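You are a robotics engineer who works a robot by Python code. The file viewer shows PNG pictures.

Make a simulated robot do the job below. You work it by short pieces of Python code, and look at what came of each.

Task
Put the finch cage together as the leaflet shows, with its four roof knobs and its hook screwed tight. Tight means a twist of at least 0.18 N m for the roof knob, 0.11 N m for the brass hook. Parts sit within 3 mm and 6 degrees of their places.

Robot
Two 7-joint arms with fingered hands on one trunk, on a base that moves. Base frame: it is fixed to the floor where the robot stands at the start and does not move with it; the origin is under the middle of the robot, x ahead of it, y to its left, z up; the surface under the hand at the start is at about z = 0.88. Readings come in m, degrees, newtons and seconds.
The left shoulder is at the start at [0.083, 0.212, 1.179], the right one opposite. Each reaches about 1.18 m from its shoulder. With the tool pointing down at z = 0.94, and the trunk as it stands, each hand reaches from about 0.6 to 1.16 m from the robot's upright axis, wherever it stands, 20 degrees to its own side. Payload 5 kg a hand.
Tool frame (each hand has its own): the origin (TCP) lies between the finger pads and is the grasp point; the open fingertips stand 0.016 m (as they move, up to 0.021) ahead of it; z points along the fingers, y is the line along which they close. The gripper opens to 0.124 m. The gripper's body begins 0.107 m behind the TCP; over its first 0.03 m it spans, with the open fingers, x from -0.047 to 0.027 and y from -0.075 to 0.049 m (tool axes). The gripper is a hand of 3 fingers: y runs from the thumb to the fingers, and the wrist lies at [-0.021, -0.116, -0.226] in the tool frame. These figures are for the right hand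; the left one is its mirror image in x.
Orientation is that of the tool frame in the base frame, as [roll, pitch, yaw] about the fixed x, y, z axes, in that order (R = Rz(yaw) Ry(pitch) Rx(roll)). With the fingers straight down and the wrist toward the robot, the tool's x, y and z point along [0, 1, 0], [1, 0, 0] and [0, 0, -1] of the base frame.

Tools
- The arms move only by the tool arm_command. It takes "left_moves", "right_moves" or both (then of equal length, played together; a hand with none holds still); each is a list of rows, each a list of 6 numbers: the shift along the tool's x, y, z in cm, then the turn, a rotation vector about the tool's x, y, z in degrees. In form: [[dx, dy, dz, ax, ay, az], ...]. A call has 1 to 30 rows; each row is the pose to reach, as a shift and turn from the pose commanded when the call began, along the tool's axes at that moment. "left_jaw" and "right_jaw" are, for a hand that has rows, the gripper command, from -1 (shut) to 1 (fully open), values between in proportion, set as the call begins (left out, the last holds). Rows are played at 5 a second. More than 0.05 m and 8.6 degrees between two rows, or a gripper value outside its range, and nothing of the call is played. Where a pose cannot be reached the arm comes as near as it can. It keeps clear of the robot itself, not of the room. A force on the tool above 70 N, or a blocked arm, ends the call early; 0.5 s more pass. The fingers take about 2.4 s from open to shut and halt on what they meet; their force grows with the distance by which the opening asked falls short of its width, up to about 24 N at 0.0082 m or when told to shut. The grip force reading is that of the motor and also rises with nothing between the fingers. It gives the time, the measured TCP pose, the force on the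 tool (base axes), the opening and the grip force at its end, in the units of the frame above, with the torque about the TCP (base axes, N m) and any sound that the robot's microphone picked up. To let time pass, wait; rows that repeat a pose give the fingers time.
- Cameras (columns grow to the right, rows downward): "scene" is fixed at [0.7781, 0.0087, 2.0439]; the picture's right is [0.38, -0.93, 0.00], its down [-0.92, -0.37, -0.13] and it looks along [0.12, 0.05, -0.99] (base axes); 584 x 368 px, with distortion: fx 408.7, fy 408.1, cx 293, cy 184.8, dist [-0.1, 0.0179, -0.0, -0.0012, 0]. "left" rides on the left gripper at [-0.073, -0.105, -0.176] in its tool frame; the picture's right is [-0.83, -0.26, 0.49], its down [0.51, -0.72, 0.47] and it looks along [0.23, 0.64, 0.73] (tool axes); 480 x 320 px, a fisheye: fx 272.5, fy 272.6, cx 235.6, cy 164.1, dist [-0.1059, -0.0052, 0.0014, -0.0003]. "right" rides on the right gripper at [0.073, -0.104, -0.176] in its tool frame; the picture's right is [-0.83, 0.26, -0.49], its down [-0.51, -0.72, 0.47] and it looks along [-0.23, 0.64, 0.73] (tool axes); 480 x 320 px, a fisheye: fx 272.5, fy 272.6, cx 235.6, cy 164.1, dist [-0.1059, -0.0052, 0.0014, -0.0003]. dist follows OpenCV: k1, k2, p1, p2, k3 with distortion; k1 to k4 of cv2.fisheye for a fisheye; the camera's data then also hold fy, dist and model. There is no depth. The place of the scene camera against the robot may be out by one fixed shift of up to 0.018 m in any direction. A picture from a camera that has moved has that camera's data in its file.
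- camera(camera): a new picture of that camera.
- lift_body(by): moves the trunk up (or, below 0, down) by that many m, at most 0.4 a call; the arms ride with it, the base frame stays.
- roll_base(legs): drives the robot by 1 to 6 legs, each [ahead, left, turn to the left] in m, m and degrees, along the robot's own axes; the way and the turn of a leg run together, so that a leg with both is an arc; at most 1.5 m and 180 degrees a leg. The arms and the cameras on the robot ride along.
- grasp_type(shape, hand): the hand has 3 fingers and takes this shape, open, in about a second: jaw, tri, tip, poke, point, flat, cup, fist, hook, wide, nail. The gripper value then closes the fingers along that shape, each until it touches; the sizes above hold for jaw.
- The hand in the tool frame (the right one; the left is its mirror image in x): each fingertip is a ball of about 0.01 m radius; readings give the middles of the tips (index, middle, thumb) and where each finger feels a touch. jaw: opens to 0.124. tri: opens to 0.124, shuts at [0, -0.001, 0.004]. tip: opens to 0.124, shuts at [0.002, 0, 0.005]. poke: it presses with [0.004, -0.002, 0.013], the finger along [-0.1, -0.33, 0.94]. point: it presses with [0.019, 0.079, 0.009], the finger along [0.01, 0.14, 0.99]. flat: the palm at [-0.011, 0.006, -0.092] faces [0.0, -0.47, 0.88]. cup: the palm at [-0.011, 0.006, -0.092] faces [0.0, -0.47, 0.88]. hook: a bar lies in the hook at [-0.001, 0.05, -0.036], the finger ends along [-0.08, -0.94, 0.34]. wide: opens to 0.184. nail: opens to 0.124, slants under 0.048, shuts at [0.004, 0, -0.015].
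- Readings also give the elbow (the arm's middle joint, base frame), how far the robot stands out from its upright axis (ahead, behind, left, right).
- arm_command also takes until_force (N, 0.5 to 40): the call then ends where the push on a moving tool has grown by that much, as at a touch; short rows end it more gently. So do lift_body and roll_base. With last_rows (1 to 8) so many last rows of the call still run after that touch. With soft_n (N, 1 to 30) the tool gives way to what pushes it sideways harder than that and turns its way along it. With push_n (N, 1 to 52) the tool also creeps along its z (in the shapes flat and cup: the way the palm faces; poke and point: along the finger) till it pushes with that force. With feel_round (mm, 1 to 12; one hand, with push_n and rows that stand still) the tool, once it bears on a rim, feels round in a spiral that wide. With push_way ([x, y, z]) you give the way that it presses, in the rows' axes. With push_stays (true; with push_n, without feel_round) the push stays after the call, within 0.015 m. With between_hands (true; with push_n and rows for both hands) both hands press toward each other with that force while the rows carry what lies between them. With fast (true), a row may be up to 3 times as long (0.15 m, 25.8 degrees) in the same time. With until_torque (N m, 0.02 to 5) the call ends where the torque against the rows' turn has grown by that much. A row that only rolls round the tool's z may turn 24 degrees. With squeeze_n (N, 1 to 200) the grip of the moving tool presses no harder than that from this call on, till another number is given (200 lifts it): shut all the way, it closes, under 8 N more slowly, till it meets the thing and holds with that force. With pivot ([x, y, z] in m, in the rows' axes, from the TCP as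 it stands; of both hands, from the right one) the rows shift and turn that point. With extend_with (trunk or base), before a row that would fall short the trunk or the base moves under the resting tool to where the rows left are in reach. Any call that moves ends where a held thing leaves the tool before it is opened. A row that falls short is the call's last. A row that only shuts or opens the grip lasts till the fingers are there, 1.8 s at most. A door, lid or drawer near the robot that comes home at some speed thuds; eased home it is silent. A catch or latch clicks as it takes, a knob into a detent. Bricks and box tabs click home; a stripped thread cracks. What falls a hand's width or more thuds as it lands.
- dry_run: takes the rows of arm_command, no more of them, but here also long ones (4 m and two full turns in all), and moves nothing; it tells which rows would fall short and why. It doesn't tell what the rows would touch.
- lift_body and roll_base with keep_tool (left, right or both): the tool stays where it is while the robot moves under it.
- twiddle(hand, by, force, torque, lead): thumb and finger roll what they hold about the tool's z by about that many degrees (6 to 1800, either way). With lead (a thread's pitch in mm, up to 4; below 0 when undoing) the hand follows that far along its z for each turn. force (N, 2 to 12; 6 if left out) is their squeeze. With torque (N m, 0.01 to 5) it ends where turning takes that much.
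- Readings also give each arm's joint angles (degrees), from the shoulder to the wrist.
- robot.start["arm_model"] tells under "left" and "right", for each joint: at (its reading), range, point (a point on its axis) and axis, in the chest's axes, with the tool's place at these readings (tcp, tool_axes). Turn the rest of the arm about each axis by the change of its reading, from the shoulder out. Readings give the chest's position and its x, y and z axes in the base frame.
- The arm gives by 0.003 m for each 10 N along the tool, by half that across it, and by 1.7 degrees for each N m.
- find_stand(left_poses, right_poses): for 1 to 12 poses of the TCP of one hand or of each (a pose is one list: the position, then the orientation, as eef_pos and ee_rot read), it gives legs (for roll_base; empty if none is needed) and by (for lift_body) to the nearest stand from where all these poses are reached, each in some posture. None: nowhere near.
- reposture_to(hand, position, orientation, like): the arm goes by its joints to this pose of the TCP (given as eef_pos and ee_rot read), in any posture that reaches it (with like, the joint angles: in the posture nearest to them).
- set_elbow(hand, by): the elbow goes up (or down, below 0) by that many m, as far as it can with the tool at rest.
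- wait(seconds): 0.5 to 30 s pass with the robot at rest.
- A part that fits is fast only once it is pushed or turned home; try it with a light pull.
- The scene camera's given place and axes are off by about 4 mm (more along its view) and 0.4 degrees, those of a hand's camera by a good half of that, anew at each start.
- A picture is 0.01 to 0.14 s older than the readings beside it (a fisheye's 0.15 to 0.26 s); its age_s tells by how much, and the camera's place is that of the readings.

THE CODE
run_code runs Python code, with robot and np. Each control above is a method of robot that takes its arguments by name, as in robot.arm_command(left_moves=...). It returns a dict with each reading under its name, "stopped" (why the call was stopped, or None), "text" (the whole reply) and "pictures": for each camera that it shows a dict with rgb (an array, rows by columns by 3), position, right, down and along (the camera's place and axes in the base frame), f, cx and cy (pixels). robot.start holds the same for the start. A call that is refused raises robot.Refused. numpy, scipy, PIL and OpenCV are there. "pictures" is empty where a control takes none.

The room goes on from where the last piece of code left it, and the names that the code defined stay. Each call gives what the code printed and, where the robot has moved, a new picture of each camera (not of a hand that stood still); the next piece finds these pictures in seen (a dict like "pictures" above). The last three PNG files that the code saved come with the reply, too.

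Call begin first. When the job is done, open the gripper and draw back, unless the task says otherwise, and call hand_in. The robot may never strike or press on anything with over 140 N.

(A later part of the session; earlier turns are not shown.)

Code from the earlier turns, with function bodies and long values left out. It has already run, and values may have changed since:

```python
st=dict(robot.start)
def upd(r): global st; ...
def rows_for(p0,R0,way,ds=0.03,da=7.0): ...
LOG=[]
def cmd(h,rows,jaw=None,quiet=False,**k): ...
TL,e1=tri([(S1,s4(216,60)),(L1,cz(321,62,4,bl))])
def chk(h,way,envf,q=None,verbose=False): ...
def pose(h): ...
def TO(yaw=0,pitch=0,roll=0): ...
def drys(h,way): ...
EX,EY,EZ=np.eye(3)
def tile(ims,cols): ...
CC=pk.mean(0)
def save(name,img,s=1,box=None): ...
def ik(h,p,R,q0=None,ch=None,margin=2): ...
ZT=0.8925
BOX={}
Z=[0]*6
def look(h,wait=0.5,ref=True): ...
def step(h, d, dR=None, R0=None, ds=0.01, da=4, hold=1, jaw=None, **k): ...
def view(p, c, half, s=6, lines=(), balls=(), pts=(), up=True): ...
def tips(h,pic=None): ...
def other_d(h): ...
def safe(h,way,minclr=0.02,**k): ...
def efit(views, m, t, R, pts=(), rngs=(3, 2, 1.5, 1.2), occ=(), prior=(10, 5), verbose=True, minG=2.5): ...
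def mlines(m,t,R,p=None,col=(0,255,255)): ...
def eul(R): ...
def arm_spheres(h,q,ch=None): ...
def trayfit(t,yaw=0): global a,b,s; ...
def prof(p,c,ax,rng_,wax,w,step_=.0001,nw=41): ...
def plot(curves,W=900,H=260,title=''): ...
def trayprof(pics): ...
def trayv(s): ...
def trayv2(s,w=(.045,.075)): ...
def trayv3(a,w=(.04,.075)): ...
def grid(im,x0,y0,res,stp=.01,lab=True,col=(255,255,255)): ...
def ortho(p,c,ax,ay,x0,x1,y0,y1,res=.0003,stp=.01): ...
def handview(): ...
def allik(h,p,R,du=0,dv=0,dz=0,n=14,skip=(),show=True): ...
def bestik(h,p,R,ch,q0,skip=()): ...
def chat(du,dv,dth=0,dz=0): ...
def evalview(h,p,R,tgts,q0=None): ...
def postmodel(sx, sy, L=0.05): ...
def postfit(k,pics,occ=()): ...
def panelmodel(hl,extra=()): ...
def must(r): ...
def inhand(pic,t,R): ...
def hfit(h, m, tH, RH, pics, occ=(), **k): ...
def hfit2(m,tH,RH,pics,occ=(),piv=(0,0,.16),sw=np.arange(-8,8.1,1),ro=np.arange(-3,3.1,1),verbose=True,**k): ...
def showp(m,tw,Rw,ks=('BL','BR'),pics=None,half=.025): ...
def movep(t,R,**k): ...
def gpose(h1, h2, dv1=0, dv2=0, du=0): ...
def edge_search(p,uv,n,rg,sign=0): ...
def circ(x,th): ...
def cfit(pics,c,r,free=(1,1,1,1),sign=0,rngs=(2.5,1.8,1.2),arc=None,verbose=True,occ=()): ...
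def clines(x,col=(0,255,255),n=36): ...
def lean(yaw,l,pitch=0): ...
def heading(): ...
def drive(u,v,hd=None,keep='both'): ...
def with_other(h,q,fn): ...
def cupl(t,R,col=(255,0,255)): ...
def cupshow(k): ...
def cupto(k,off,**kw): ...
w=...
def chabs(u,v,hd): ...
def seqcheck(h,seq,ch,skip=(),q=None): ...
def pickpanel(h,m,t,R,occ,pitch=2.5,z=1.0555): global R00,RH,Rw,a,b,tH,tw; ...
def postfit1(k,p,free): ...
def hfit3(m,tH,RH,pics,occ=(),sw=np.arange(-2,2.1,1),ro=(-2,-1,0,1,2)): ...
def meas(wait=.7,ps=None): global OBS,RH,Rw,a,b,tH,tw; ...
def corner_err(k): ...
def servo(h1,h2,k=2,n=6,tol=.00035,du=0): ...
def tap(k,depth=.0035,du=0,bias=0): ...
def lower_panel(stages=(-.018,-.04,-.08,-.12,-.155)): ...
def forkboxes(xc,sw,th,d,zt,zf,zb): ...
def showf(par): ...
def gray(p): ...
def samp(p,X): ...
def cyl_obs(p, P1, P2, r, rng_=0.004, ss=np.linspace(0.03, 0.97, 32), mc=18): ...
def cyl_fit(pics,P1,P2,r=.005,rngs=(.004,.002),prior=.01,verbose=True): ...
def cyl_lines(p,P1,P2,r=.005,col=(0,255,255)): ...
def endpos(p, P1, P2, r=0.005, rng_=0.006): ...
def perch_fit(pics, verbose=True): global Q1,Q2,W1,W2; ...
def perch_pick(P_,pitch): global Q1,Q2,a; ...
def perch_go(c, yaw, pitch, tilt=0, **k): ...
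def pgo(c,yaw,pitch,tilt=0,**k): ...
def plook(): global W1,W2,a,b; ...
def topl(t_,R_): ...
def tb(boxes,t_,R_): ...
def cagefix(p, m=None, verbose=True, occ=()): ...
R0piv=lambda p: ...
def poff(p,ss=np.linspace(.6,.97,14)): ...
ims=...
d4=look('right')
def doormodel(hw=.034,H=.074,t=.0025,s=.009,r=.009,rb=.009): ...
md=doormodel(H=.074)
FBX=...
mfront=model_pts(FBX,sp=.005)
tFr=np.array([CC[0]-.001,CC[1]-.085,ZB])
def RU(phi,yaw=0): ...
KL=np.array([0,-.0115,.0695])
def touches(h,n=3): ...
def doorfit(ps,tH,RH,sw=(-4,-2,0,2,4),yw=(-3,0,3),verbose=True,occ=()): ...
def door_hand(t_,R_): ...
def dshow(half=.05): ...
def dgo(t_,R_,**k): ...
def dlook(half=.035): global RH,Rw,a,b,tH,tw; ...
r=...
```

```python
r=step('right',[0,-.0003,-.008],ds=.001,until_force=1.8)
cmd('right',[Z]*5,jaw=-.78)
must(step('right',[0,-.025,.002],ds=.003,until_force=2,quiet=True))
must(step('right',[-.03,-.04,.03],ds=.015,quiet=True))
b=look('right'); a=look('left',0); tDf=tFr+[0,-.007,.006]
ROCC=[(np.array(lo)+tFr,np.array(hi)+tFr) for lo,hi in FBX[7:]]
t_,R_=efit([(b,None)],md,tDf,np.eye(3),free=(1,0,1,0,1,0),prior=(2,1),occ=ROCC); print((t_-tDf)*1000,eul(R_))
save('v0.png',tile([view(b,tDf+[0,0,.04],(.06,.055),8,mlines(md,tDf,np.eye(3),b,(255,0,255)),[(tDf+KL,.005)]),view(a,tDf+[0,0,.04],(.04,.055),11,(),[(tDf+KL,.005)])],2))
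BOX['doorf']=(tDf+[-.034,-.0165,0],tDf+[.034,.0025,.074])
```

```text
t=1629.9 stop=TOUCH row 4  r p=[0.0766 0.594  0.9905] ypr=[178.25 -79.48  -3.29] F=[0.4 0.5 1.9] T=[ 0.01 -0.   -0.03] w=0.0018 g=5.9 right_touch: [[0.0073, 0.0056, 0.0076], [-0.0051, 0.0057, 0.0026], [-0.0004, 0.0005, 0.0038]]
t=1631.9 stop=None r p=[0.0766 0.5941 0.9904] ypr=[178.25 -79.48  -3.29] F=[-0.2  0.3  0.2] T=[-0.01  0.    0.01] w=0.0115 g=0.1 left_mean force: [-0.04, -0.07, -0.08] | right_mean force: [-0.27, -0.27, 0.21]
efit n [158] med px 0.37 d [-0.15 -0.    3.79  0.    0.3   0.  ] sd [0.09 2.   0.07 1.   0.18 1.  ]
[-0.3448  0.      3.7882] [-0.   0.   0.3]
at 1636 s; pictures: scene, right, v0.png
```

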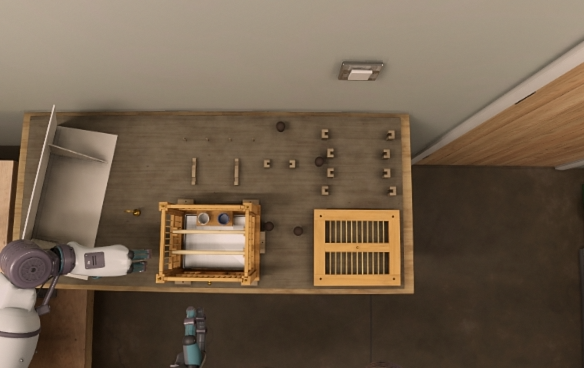

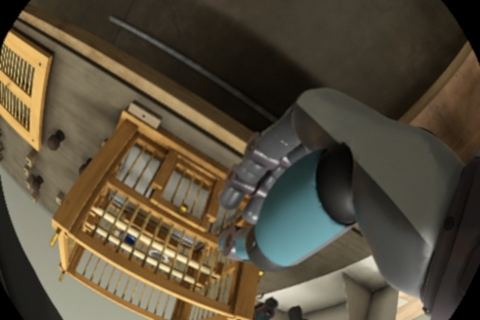

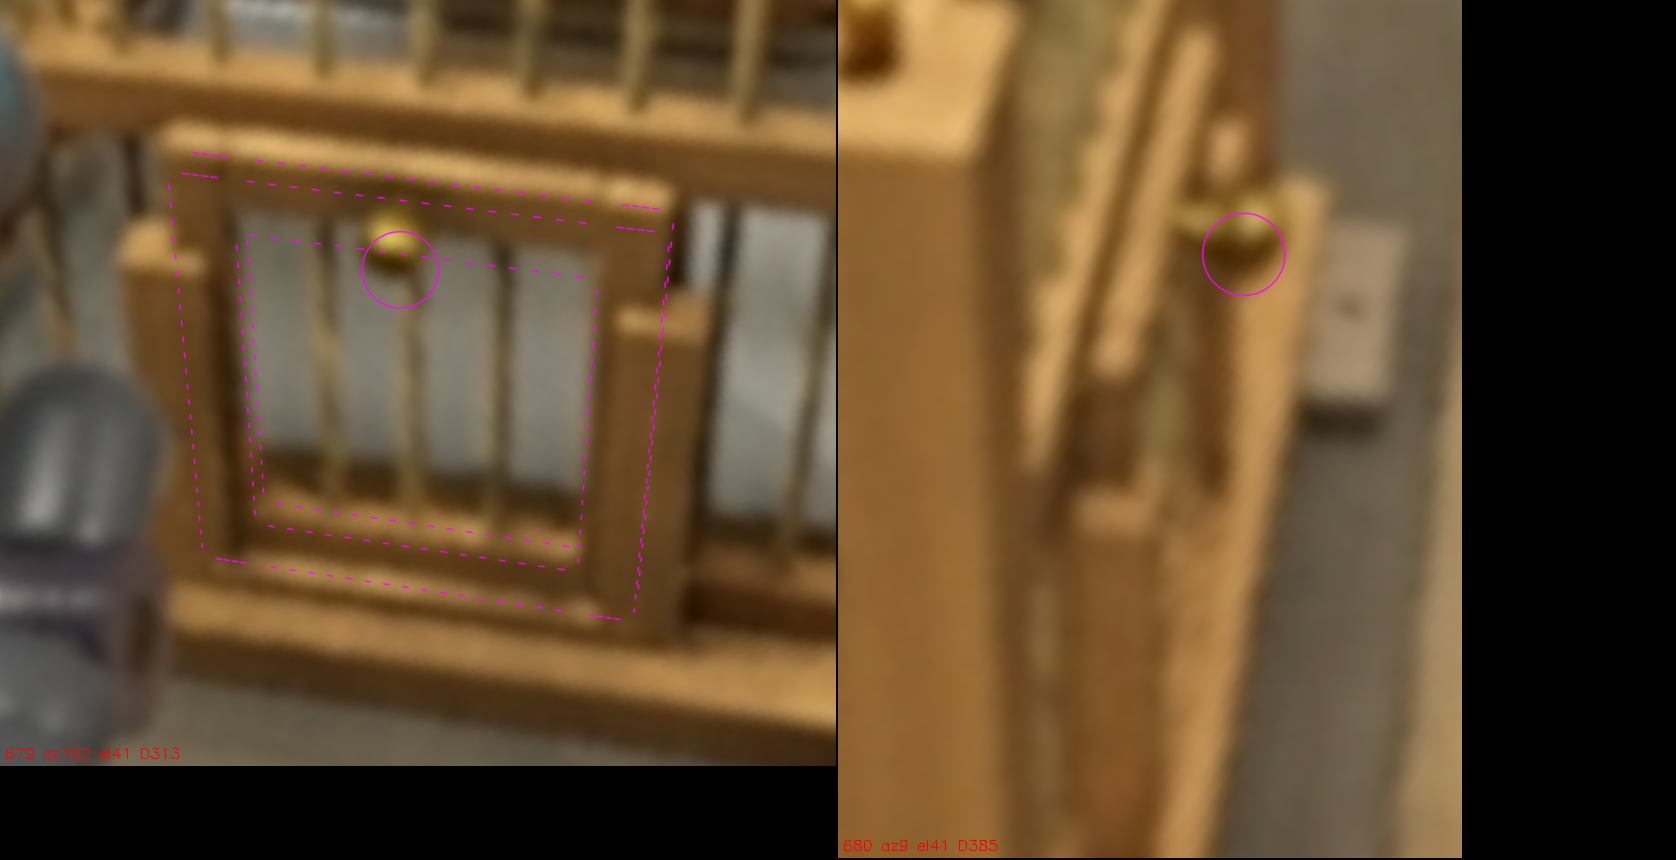

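```python
DOC=[(tDf+[-.034,-.0025,0],tDf+[.034,.0025,.079])]
tp,Rp=efit([(b,None)],mfront,tFr,np.eye(3),free=(1,0,1,0,1,0),prior=(2,1),occ=DOC); print((tp-tFr)*1000,eul(Rp))
for p_,R_ in [((.01,.56,.97),RU(0,0)),((.02,.55,.93),RU(-10,0)),((.02,.56,.90),RU(-15,0))]: evalview('right',p_,R_,[tDf])
evalview('left',(-.02,.55,.97),TO(-10,50),[tDf]); evalview('left',(.0,.56,.96),TO(0,60),[tDf])
save('v0.png',ortho(b,tp+[0,-.0095,0],EX,-EZ,-.05,.05,-.10,.005,res=.00011,stp=.005))
```

```text
efit n [358] med px 0.29 d [-0.16 -0.    1.96  0.    0.15  0.  ] sd [0.05 2.   0.05 1.   0.04 1.  ]
[-0.3446  0.      1.9581] [-0.    0.    0.15]
code294:3: UserWarning: Gimbal lock detected. Setting third angle to zero since it is not possible to uniquely determine all angles.
  for p_,R_ in [((.01,.56,.97),RU(0,0)),((.02,.55,.93),RU(-10,0)),((.02,.56,.90),RU(-15,0))]: evalview('right',p_,R_,[tDf])
right [0.01 0.56 0.97] [180. -90.   0.] [  86.   -9. -115.   94.   25.  -90.  -63.] e0 clr 0.025@0 px[175. 154.] az92 el36 d0.278
right [0.02 0.55 0.93] [ -0. -80. 180.] [  83.  -11. -123.   91.   14.  -93.  -56.] e0 clr 0.01@0 px[170. 184.] az94 el20 d0.267
right [0.02 0.56 0.9 ] [ -0. -75. 180.] [  80.  -13. -127.   85.    9.  -93.  -54.] e0 clr -0.019@0 px[160. 204.] az94 el11 d0.250
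left [-0.02  0.55  0.97] [-10.  50.  -0.] [ 40.  75. -76. 123. 123.  51. -58.] e0 clr 0.023@8 px[344. 206.] az78 el18 d0.293
left [0.   0.56 0.96] [-0. 60.  0.] [ 34.  65. -73. 120. 116.  67. -62.] e0 clr -0.016@6 px[342. 218.] az89 el10 d0.259
at 1636 s; pictures: v0.png
```

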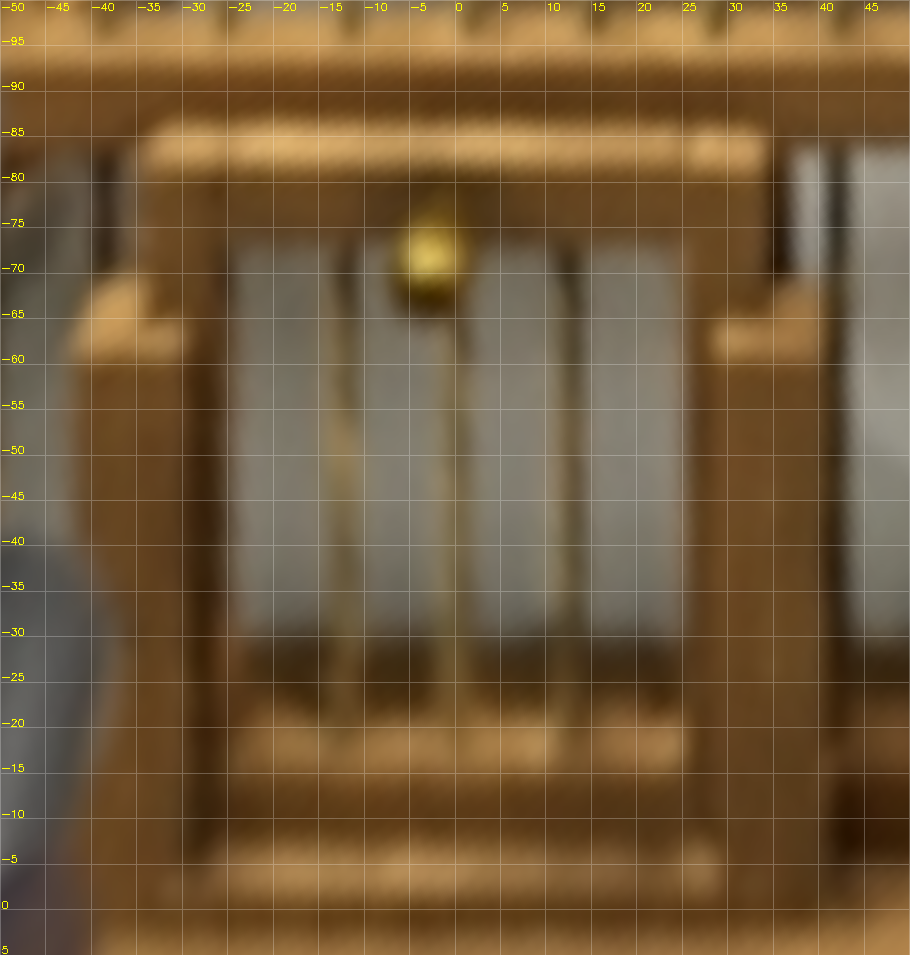

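```python
import warnings; warnings.filterwarnings('ignore')
must(safe('right',[((.03,.52,.98),RU(3,0)),((.02,.53,.94),RU(-8,0))],quiet=True,minclr=.015))
b=look('right'); tp,Rp=efit([(b,None)],mfront,tFr,np.eye(3),free=(1,0,1,0,1,0),prior=(2,1),occ=DOC); print((tp-tFr)*1000,eul(Rp),b['position'])
save('v0.png',ortho(b,tp+[0,-.0095,0],EX,-EZ,-.05,.05,-.10,.012,res=.00011,stp=.005))
save('v1.png',view(b,[CC[0],.63,.99],(.14,.11),4))
```

```text
efit n [18] med px 0.16 d [-0.39 -0.    2.2   0.    0.42  0.  ] sd [0.31 2.   0.69 1.   0.3  1.  ]
[-0.9292  0.      2.2013] [-0.    0.    0.42] [0.0931 0.3439 1.0205]
at 1638 s; pictures: scene, right, v0.png, v1.png
```

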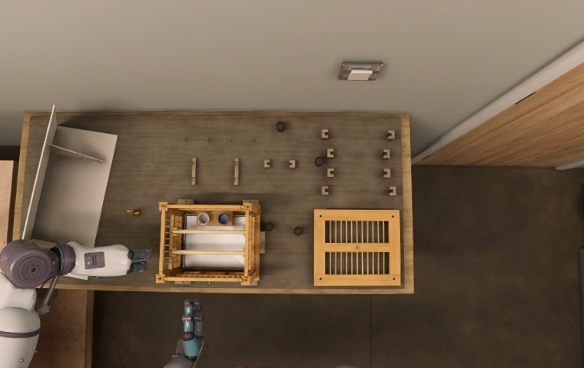

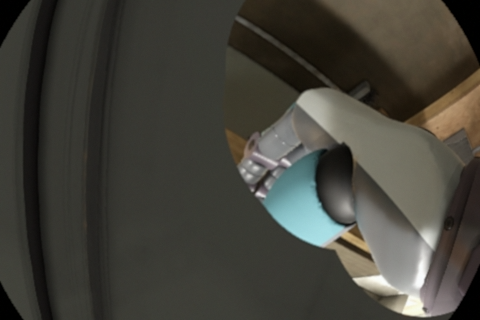

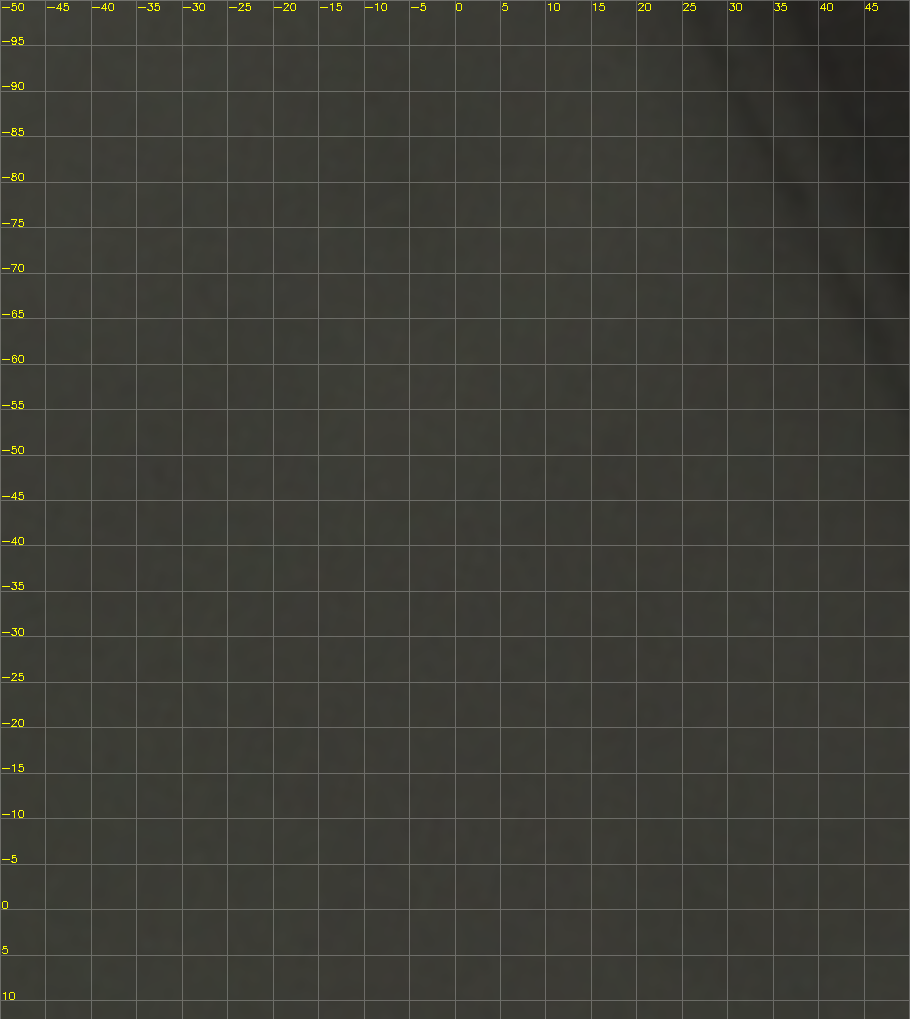

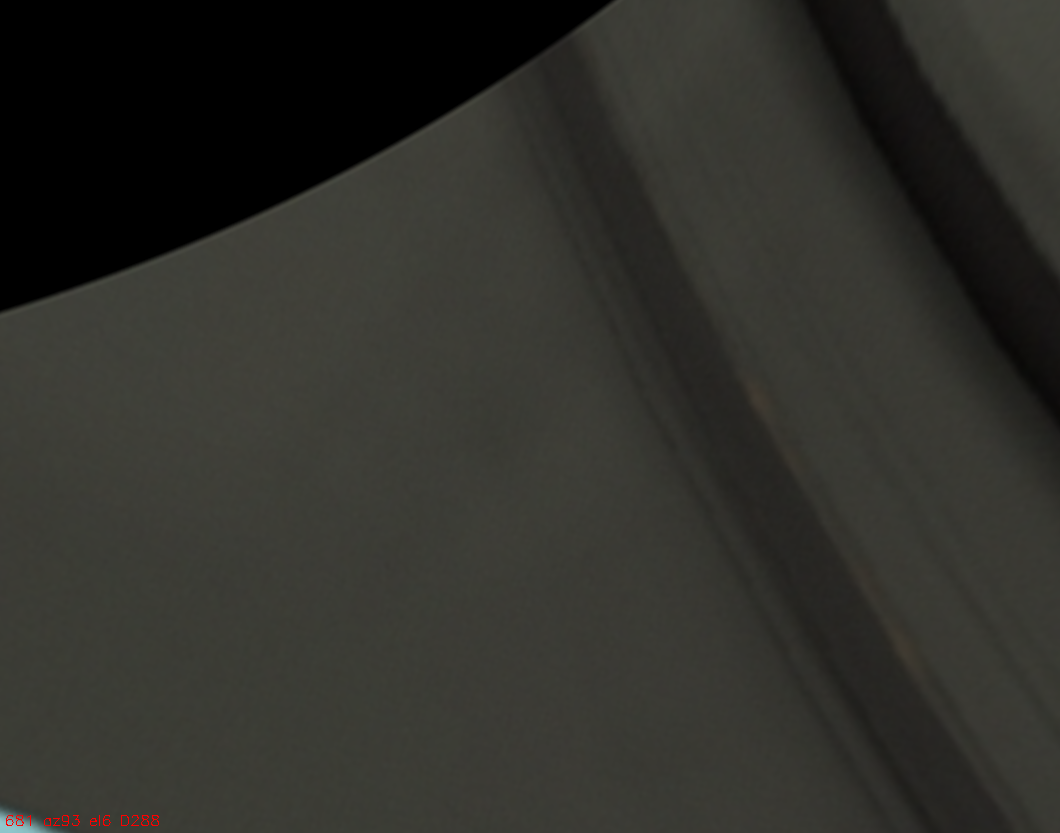

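```python
print(st['right_joint angles'],LOG[-2][:700])
X_,r_=arm_spheres('right',st['right_joint angles']); print((np.linalg.norm(X_[12:]-X_[11],axis=1)-r_[12:]).round(3))
must(safe('right',[((.04,.525,1.0),RU(10,0)),((.06,.53,1.03),RU(14,0))],minclr=.015))
```

```text
[73.4, -5.9, -111.9, 94.5, 5.0, -97.2, -68.0] time: 1635.6
left_eef_pos: [0.5695, 0.3398, 1.031]
left_ee_rot: [177.2, 0.1, 28.9]
left_wrist_force: [0.7, 0.7, 0.9]
left_ft_torque: [-0.02, -0.02, 0.01]
left_gripper_width: 0.028
left_grip_force: 0.1
left_shape: tri
left_fingertips: [[-0.0129, 0.0234, 0.0051], [0.0119, 0.0234, 0.0053], [-0.0002, -0.0249, 0.0037]]
left_joint angles: [72.2, 61.3, -65.3, 79.9, 114.7, -72.8, -70.6]
left_elbow: [0.0871, 0.3987, 1.2688]
right_eef_pos: [0.5103, 0.1488, 1.0221]
right_ee_rot: [-100.6, 0.5, -67.4]
right_wrist_force: [0.1, -0.3, -0.7]
right_ft_torque: [-0.01, 0.0, 0.0]
right_gripper_width: 0.0115
right_grip_force: 0.0
right_shape: tri
right_fingertips: [[0.0121, 0.017, 0.0046], [-0.0117, 0.0152, 0.005
[ 0.    -0.028 -0.042 -0.023  0.016  0.073  0.148  0.212  0.275  0.302  0.351  0.413  0.486  0.564]
t=1639.5 stop=None r p=[0.0601 0.5294 1.0285] ypr=[-179.82  -76.     -0.  ] F=[-0.   1.  -0.3] T=[-0.01 -0.02 -0.01] w=0.0114 g=0.0 
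   clr plan (np.float64(0.046), 0) now (np.float64(0.057), 1) q [76.6, 2.4, -92.9, 107.2, 28.9, -100.3, -81.9]
at 1639 s; pictures: scene, right
```

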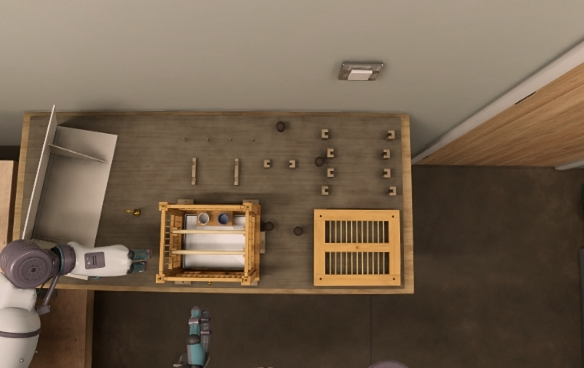

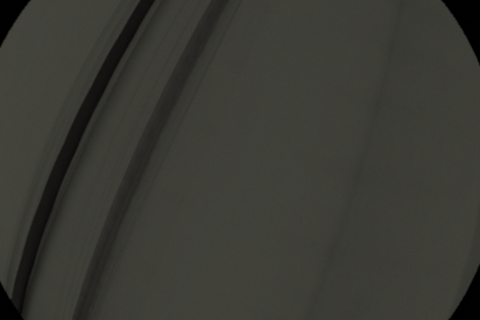

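```python
def camself(h,q):
    X_,r_=arm_spheres(h,q); return (np.linalg.norm(X_[12:]-X_[11],axis=1)-r_[12:]).min().round(3)
def selfchk(h,way):
    p0,R0=pose(h); q=np.array(st[h+'_joint angles']); o=[]
    for pp,RRr in rows_for(p0,R0,[(np.array(x,float),y) for x,y in way]): q,_,_=ik(h,pp,RRr,q); o.append(camself(h,q))
    return np.array(o),q.round()
wB=[((.14,.53,1.06),RU(25,25)),((.32,.60,1.12),TO(170,-50)),((.36,.68,1.14),TO(110,-15)),((.40,.70,1.14),TO(50,0))]
print(selfchk('right',wB))
must(safe('right',wB)); print(camself('right',st['right_joint angles']))
```

```text
(array([-0.042, -0.03 , -0.016, -0.001, -0.006, -0.012, -0.017, -0.022, -0.027, -0.031, -0.036, -0.041, -0.045, -0.048, -0.051, -0.051, -0.051,
       -0.048, -0.045, -0.04 , -0.035, -0.024, -0.013, -0.001,  0.011,  0.023,  0.035,  0.046,  0.054,  0.061]), array([ 74.,  39., -53.,  94.,  74., -74.,  -6.]))
t=1645.9 stop=None r p=[0.401  0.6993 1.1417] ypr=[49.88  0.3  -0.  ] F=[ 0.6 -0.9 -0.4] T=[0.04 0.01 0.  ] w=0.0114 g=0.1 
   clr plan (np.float64(0.038), 2) now (np.float64(0.196), 3) q [73.9, 38.9, -53.8, 94.3, 74.8, -73.1, -5.8]
0.061
at 1646 s; pictures: scene, right
```

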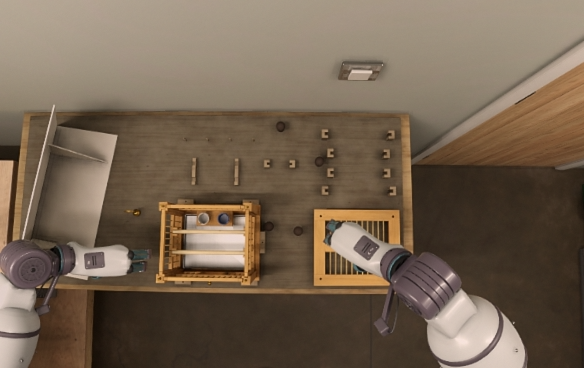

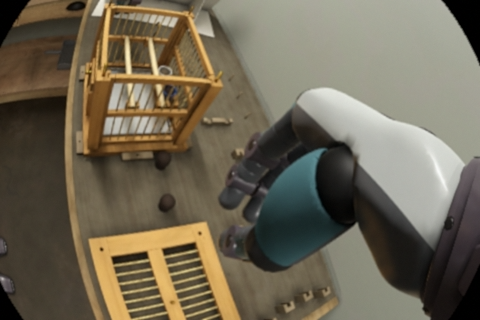

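```python
_safe0=safe
def safe(h,way,minclr=0.02,**k):
    s_,_=selfchk(h,way)
    if s_.min()<.012: print('CAMERA NEAR FOREARM',s_.min()); return None
    return _safe0(h,way,minclr,**k)
RC0=np.array([.4625,.690,.914])
b=look('right'); 
save('v0.png',ortho(d4,RC0,EX,-EY,-.14,.14,-.125,.125,res=.00025,stp=.01))
for p_,R_ in [((.52,.53,.93),TO(0,55)),((.50,.52,.92),TO(0,62)),((.66,.66,.93),TO(70,55)),((.67,.72,.93),TO(80,45))]: evalview('right',p_,R_,[RC0+[0,-.105,-.01],RC0+[.12,0,-.01]])
```

```text
right [0.52 0.53 0.93] [-0. 55.  0.] [-10.  20.  -7. 121. -50. -16.  65.] e0 clr 0.031@2 px[161. 201.] az86 el9 d0.261 px[237. 229.]M az69 el6 d0.389
right [0.5  0.52 0.92] [-0. 62.  0.] [-12.   1.   3. 117. -54.   5.  57.] e0 clr 0.035@2 px[180. 207.] az82 el1 d0.270 px[244. 240.]M az67 el1 d0.404
right [0.66 0.66 0.93] [70. 55. -0.] [  41.   40.  -21.   51.  138.  -83. -101.] e0 clr 0.031@2 px[113. 157.] az170 el6 d0.370 px[209. 223.] az145 el7 d0.298
right [0.67 0.72 0.93] [80. 45.  0.] [  70.   28.  -35.    6.  123. -103. -114.] e3 clr 0.041@0 px[110. 127.] az-176 el11 d0.397 px[178. 191.] az164 el15 d0.289
at 1646 s; pictures: scene, v0.png
```

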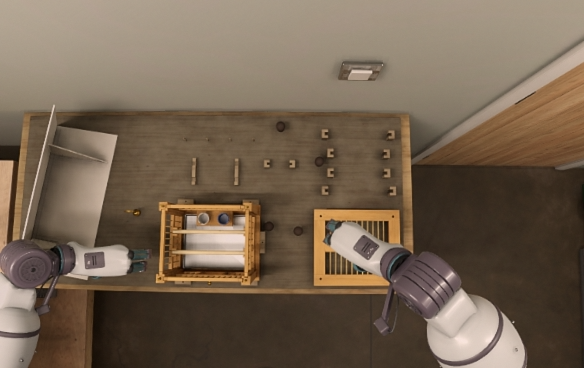

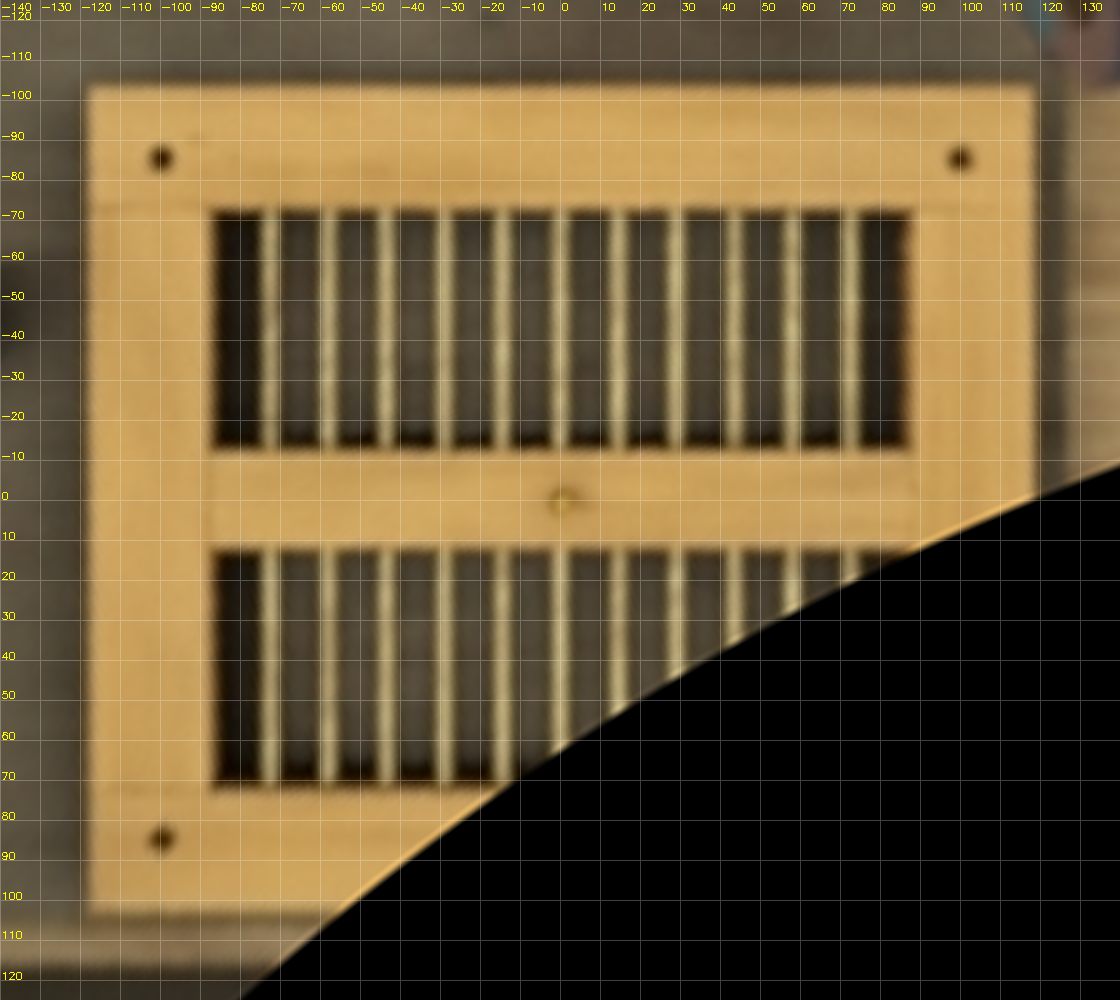

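```python
r=safe('right',[((.58,.68,1.08),TO(60,20)),((.66,.66,1.0),TO(65,45)),((.665,.66,.935),TO(68,55))]); must(r); e1=look('right')
print(e1['position'])
save('v0.png',view(e1,RC0+[.05,0,-.008],(.16,.045),5))
w=[((.67,.60,.99),TO(50,52)),((.60,.52,.98),TO(25,54)),((.55,.52,.925),TO(15,58))]
print(chk('right',[(np.array(x),y) for x,y in w],other_d('right')),selfchk('right',w),drys('right',w)[0])
```

```text
CAMERA NEAR FOREARM -0.005
Traceback (most recent call last):
  File "code299", line 1, in <module>
    r=safe('right',[((.58,.68,1.08),TO(60,20)),((.66,.66,1.0),TO(65,45)),((.665,.66,.935),TO(68,55))]); must(r); e1=look('right')
                                                                                                        ~~~~^^^
  File "code166", line 2, in must
    assert r is not None and not r['stopped'], 'move refused or stopped'
           ^^^^^^^^^^^^^^^^^^^^^^^^^^^^^^^^^^
AssertionError: move refused or stopped
at 1646 s; pictures: none, as the robot has not moved
```

```python
w=[((.50,.62,1.08),TO(25,20)),((.54,.54,1.0),TO(15,42)),((.55,.53,.935),TO(12,55))]
print(chk('right',[(np.array(x),y) for x,y in w],other_d('right')),selfchk('right',w)[0].min(),drys('right',w)[0])
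must(safe('right',w)); e1=look('right'); print(e1['position'])
save('v0.png',view(e1,RC0+[0,-.08,-.008],(.15,.04),5))
```

```text
((np.float64(0.033), 2), np.float64(0.1), array([-10.,  31.,  -4., 118., -35.,  -4.,  63.])) 0.068 every row is in reach
t=1649.2 stop=None r p=[0.5491 0.5295 0.9359] ypr=[12.36 54.8  -0.35] F=[-0.6 -0.3 -0.7] T=[-0.01  0.   -0.02] w=0.0114 g=0.1 
   clr plan (np.float64(0.033), 2) now (np.float64(0.035), 2) q [-7.7, 42.9, -12.9, 118.1, -73.0, -14.4, 107.8]
[0.5185 0.3152 0.9491]
at 1650 s; pictures: scene, right, v0.png
```

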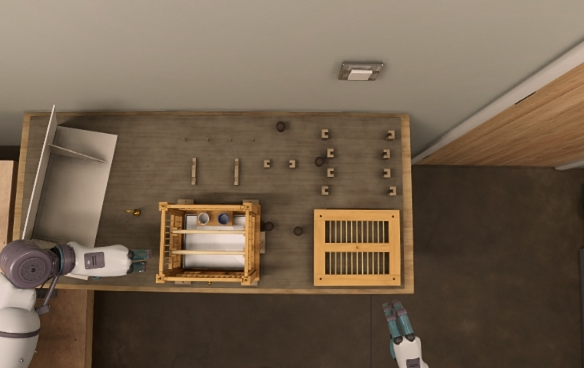

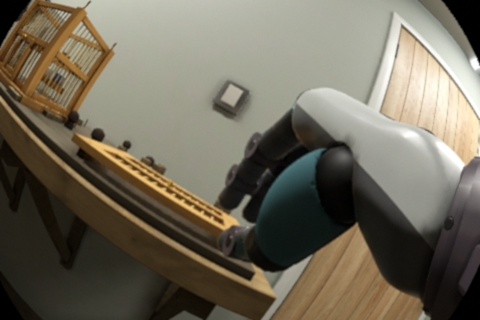

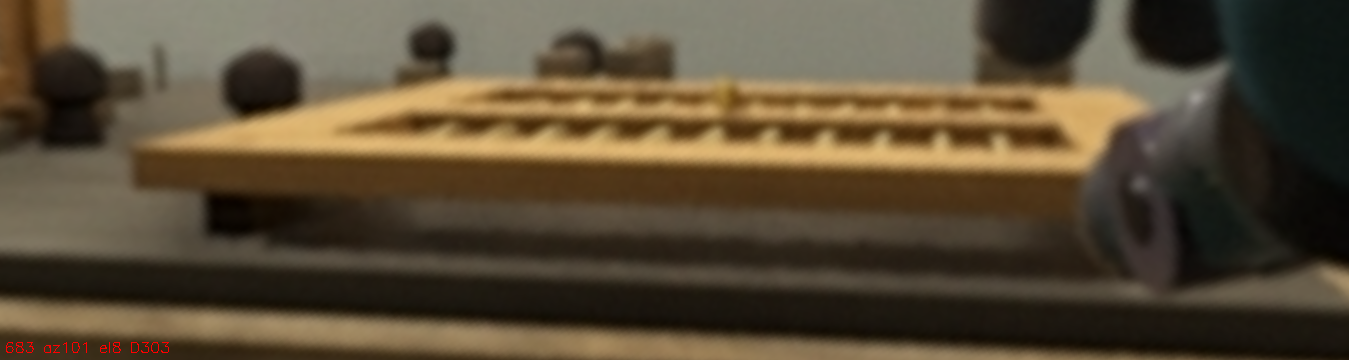

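```python
must(safe('right',[((.615,.53,.925),TO(18,57))],quiet=True,minclr=.015)); e2=look('right'); print(e2['position'])
save('v0.png',tile([ortho(p,[.4625,.587,ZT],EX,-EZ,-.13,.13,-.04,.02,res=.00015,stp=.01) for p in(e1,e2)],1))
save('v1.png',tile([ortho(p,[.4625,.690,ZT],EX,-EZ,-.025,.025,-.045,-.01,res=.00008,stp=.005) for p in(e1,e2)],2))
```

```text
[0.6078 0.316  0.932 ]
at 1652 s; pictures: scene, right, v0.png, v1.png
```

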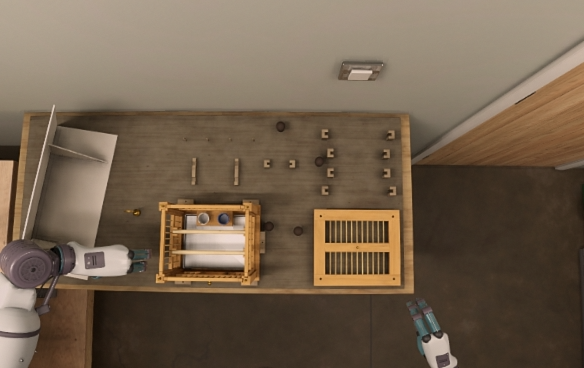

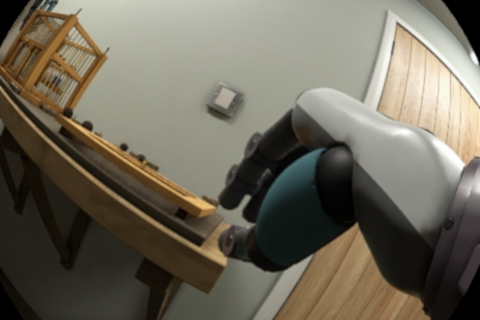

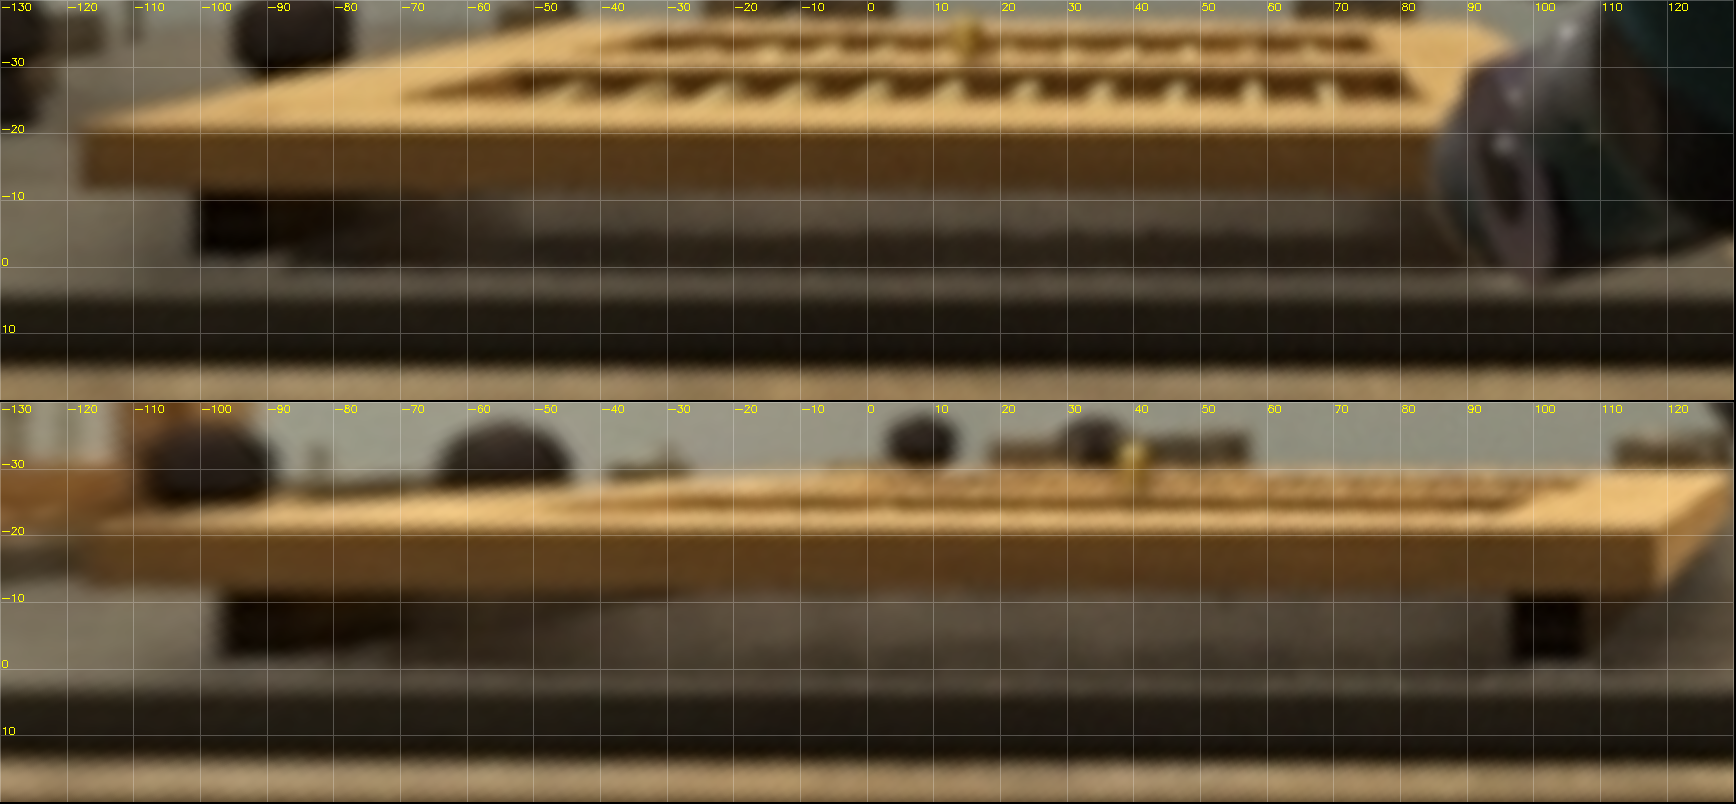

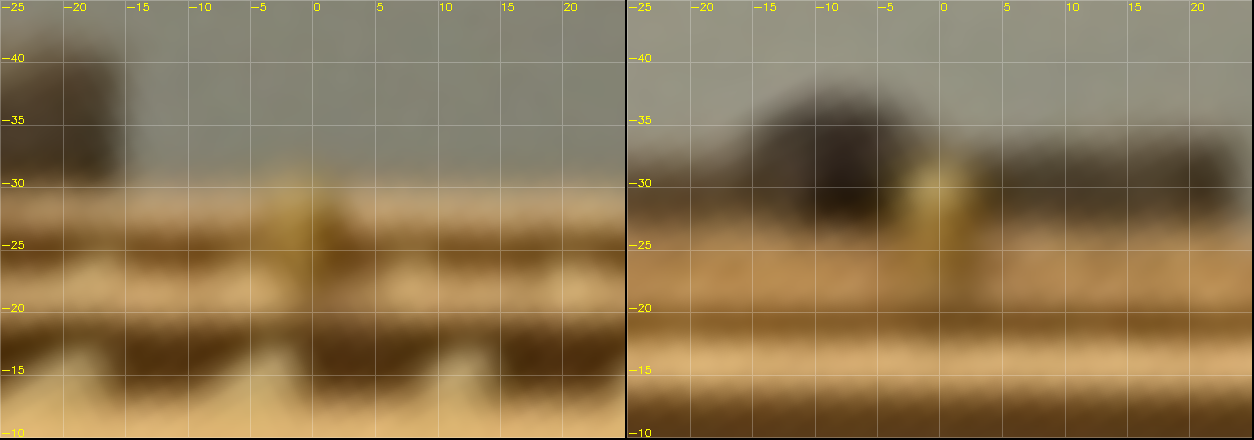

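```python
must(safe('right',[((.62,.55,1.02),TO(15,40)),((.55,.66,1.12),TO(0,0))],quiet=True))
upd(robot.set_elbow(hand='right',by=.15)); print(st['right_joint angles'])
must(safe('left',[((-.11,.655,1.16),TO(-82,3)),((.10,.64,1.18),TO(-50,5)),((.30,.70,1.14),TO(-40,8))],quiet=True))
ims=[]
for shp in('tip','jaw'):
    upd(robot.grasp_type(shape=shp,hand='right'))
    for jw in(1,.3):
        cmd('right',[Z]*6,jaw=jw,quiet=True); print(shp,jw,st['right_gripper_width'],st['right_fingertips'])
        a=look('left',0); p_,R_=pose('right'); ims.append(view(a,p_+[0,0,.05],(.12,.09),5.5,(),tips('right')))
save('v0.png',tile(ims,2))
```

```text
[96.5, 58.9, -90.1, 109.8, 57.9, -65.0, 56.1]
CAMERA NEAR FOREARM -0.013
Traceback (most recent call last):
  File "code302", line 3, in <module>
    must(safe('left',[((-.11,.655,1.16),TO(-82,3)),((.10,.64,1.18),TO(-50,5)),((.30,.70,1.14),TO(-40,8))],quiet=True))
    ~~~~^^^^^^^^^^^^^^^^^^^^^^^^^^^^^^^^^^^^^^^^^^^^^^^^^^^^^^^^^^^^^^^^^^^^^^^^^^^^^^^^^^^^^^^^^^^^^^^^^^^^^^^^^^^^^^
  File "code166", line 2, in must
    assert r is not None and not r['stopped'], 'move refused or stopped'
           ^^^^^^^^^^^^^^^^^^^^^^^^^^^^^^^^^^
AssertionError: move refused or stopped
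at 1657 s; pictures: scene, right
```

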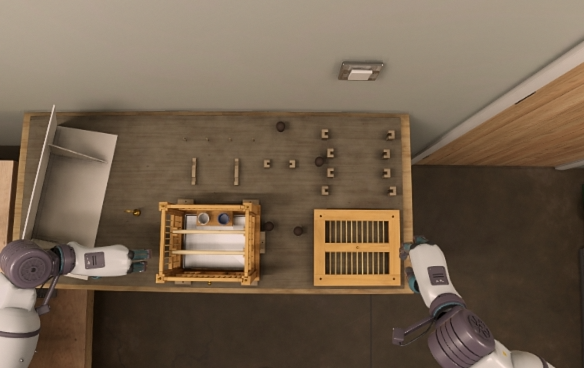

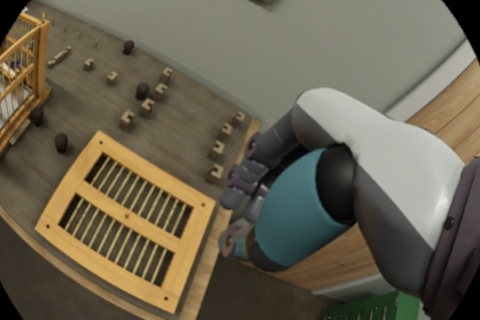

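```python
def safe(h,way,minclr=0.02,**k):
    s_,_=selfchk(h,way); s0=camself(h,st[h+'_joint angles'])
    if s_.min()<min(0,s0-.004): print('CAMERA NEAR FOREARM',s0,s_.min()); return None
    return _safe0(h,way,minclr,**k)
wl=[((-.11,.655,1.16),TO(-65,3)),((.10,.64,1.18),TO(-45,5)),((.30,.70,1.14),TO(-40,8))]
print(camself('left',st['left_joint angles']),selfchk('left',wl))
must(safe('left',wl,quiet=True))
ims=[]
for shp in('tip','jaw'):
    upd(robot.grasp_type(shape=shp,hand='right'))
    for jw in(1,.3):
        cmd('right',[Z]*6,jaw=jw,quiet=True); print(shp,jw,st['right_gripper_width'],st['right_fingertips'])
        a=look('left',0); p_,R_=pose('right'); ims.append(view(a,p_+[0,0,.05],(.12,.09),5.5,(),tips('right')))
save('v0.png',tile(ims,2))
```

```text
-0.003 (array([0.002, 0.006, 0.011, 0.016, 0.021, 0.031, 0.041, 0.049, 0.055, 0.061, 0.066, 0.071, 0.076, 0.079, 0.081, 0.083, 0.085, 0.086, 0.088, 0.089,
       0.09 ]), array([ 85.,  37., -74., 101.,  60., -59.,  28.]))
tip 1 0.1121 [[0.0011, 0.0647, 0.0049], [-0.0129, -0.0043, -0.056], [-0.0002, -0.0719, 0.002]]
tip 0.3 0.0814 [[0.0001, 0.0498, 0.0054], [-0.0134, -0.0042, -0.057], [0.0, -0.0519, 0.0035]]
jaw 1 0.1161 [[0.0089, 0.0714, 0.0036], [-0.0162, 0.0723, 0.0049], [0.0006, -0.0733, 0.0014]]
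jaw 0.3 0.082 [[0.0085, 0.0506, 0.0046], [-0.0164, 0.0501, 0.0051], [0.0, -0.0508, 0.0042]]
at 1674 s; pictures: scene, right, left, v0.png
```

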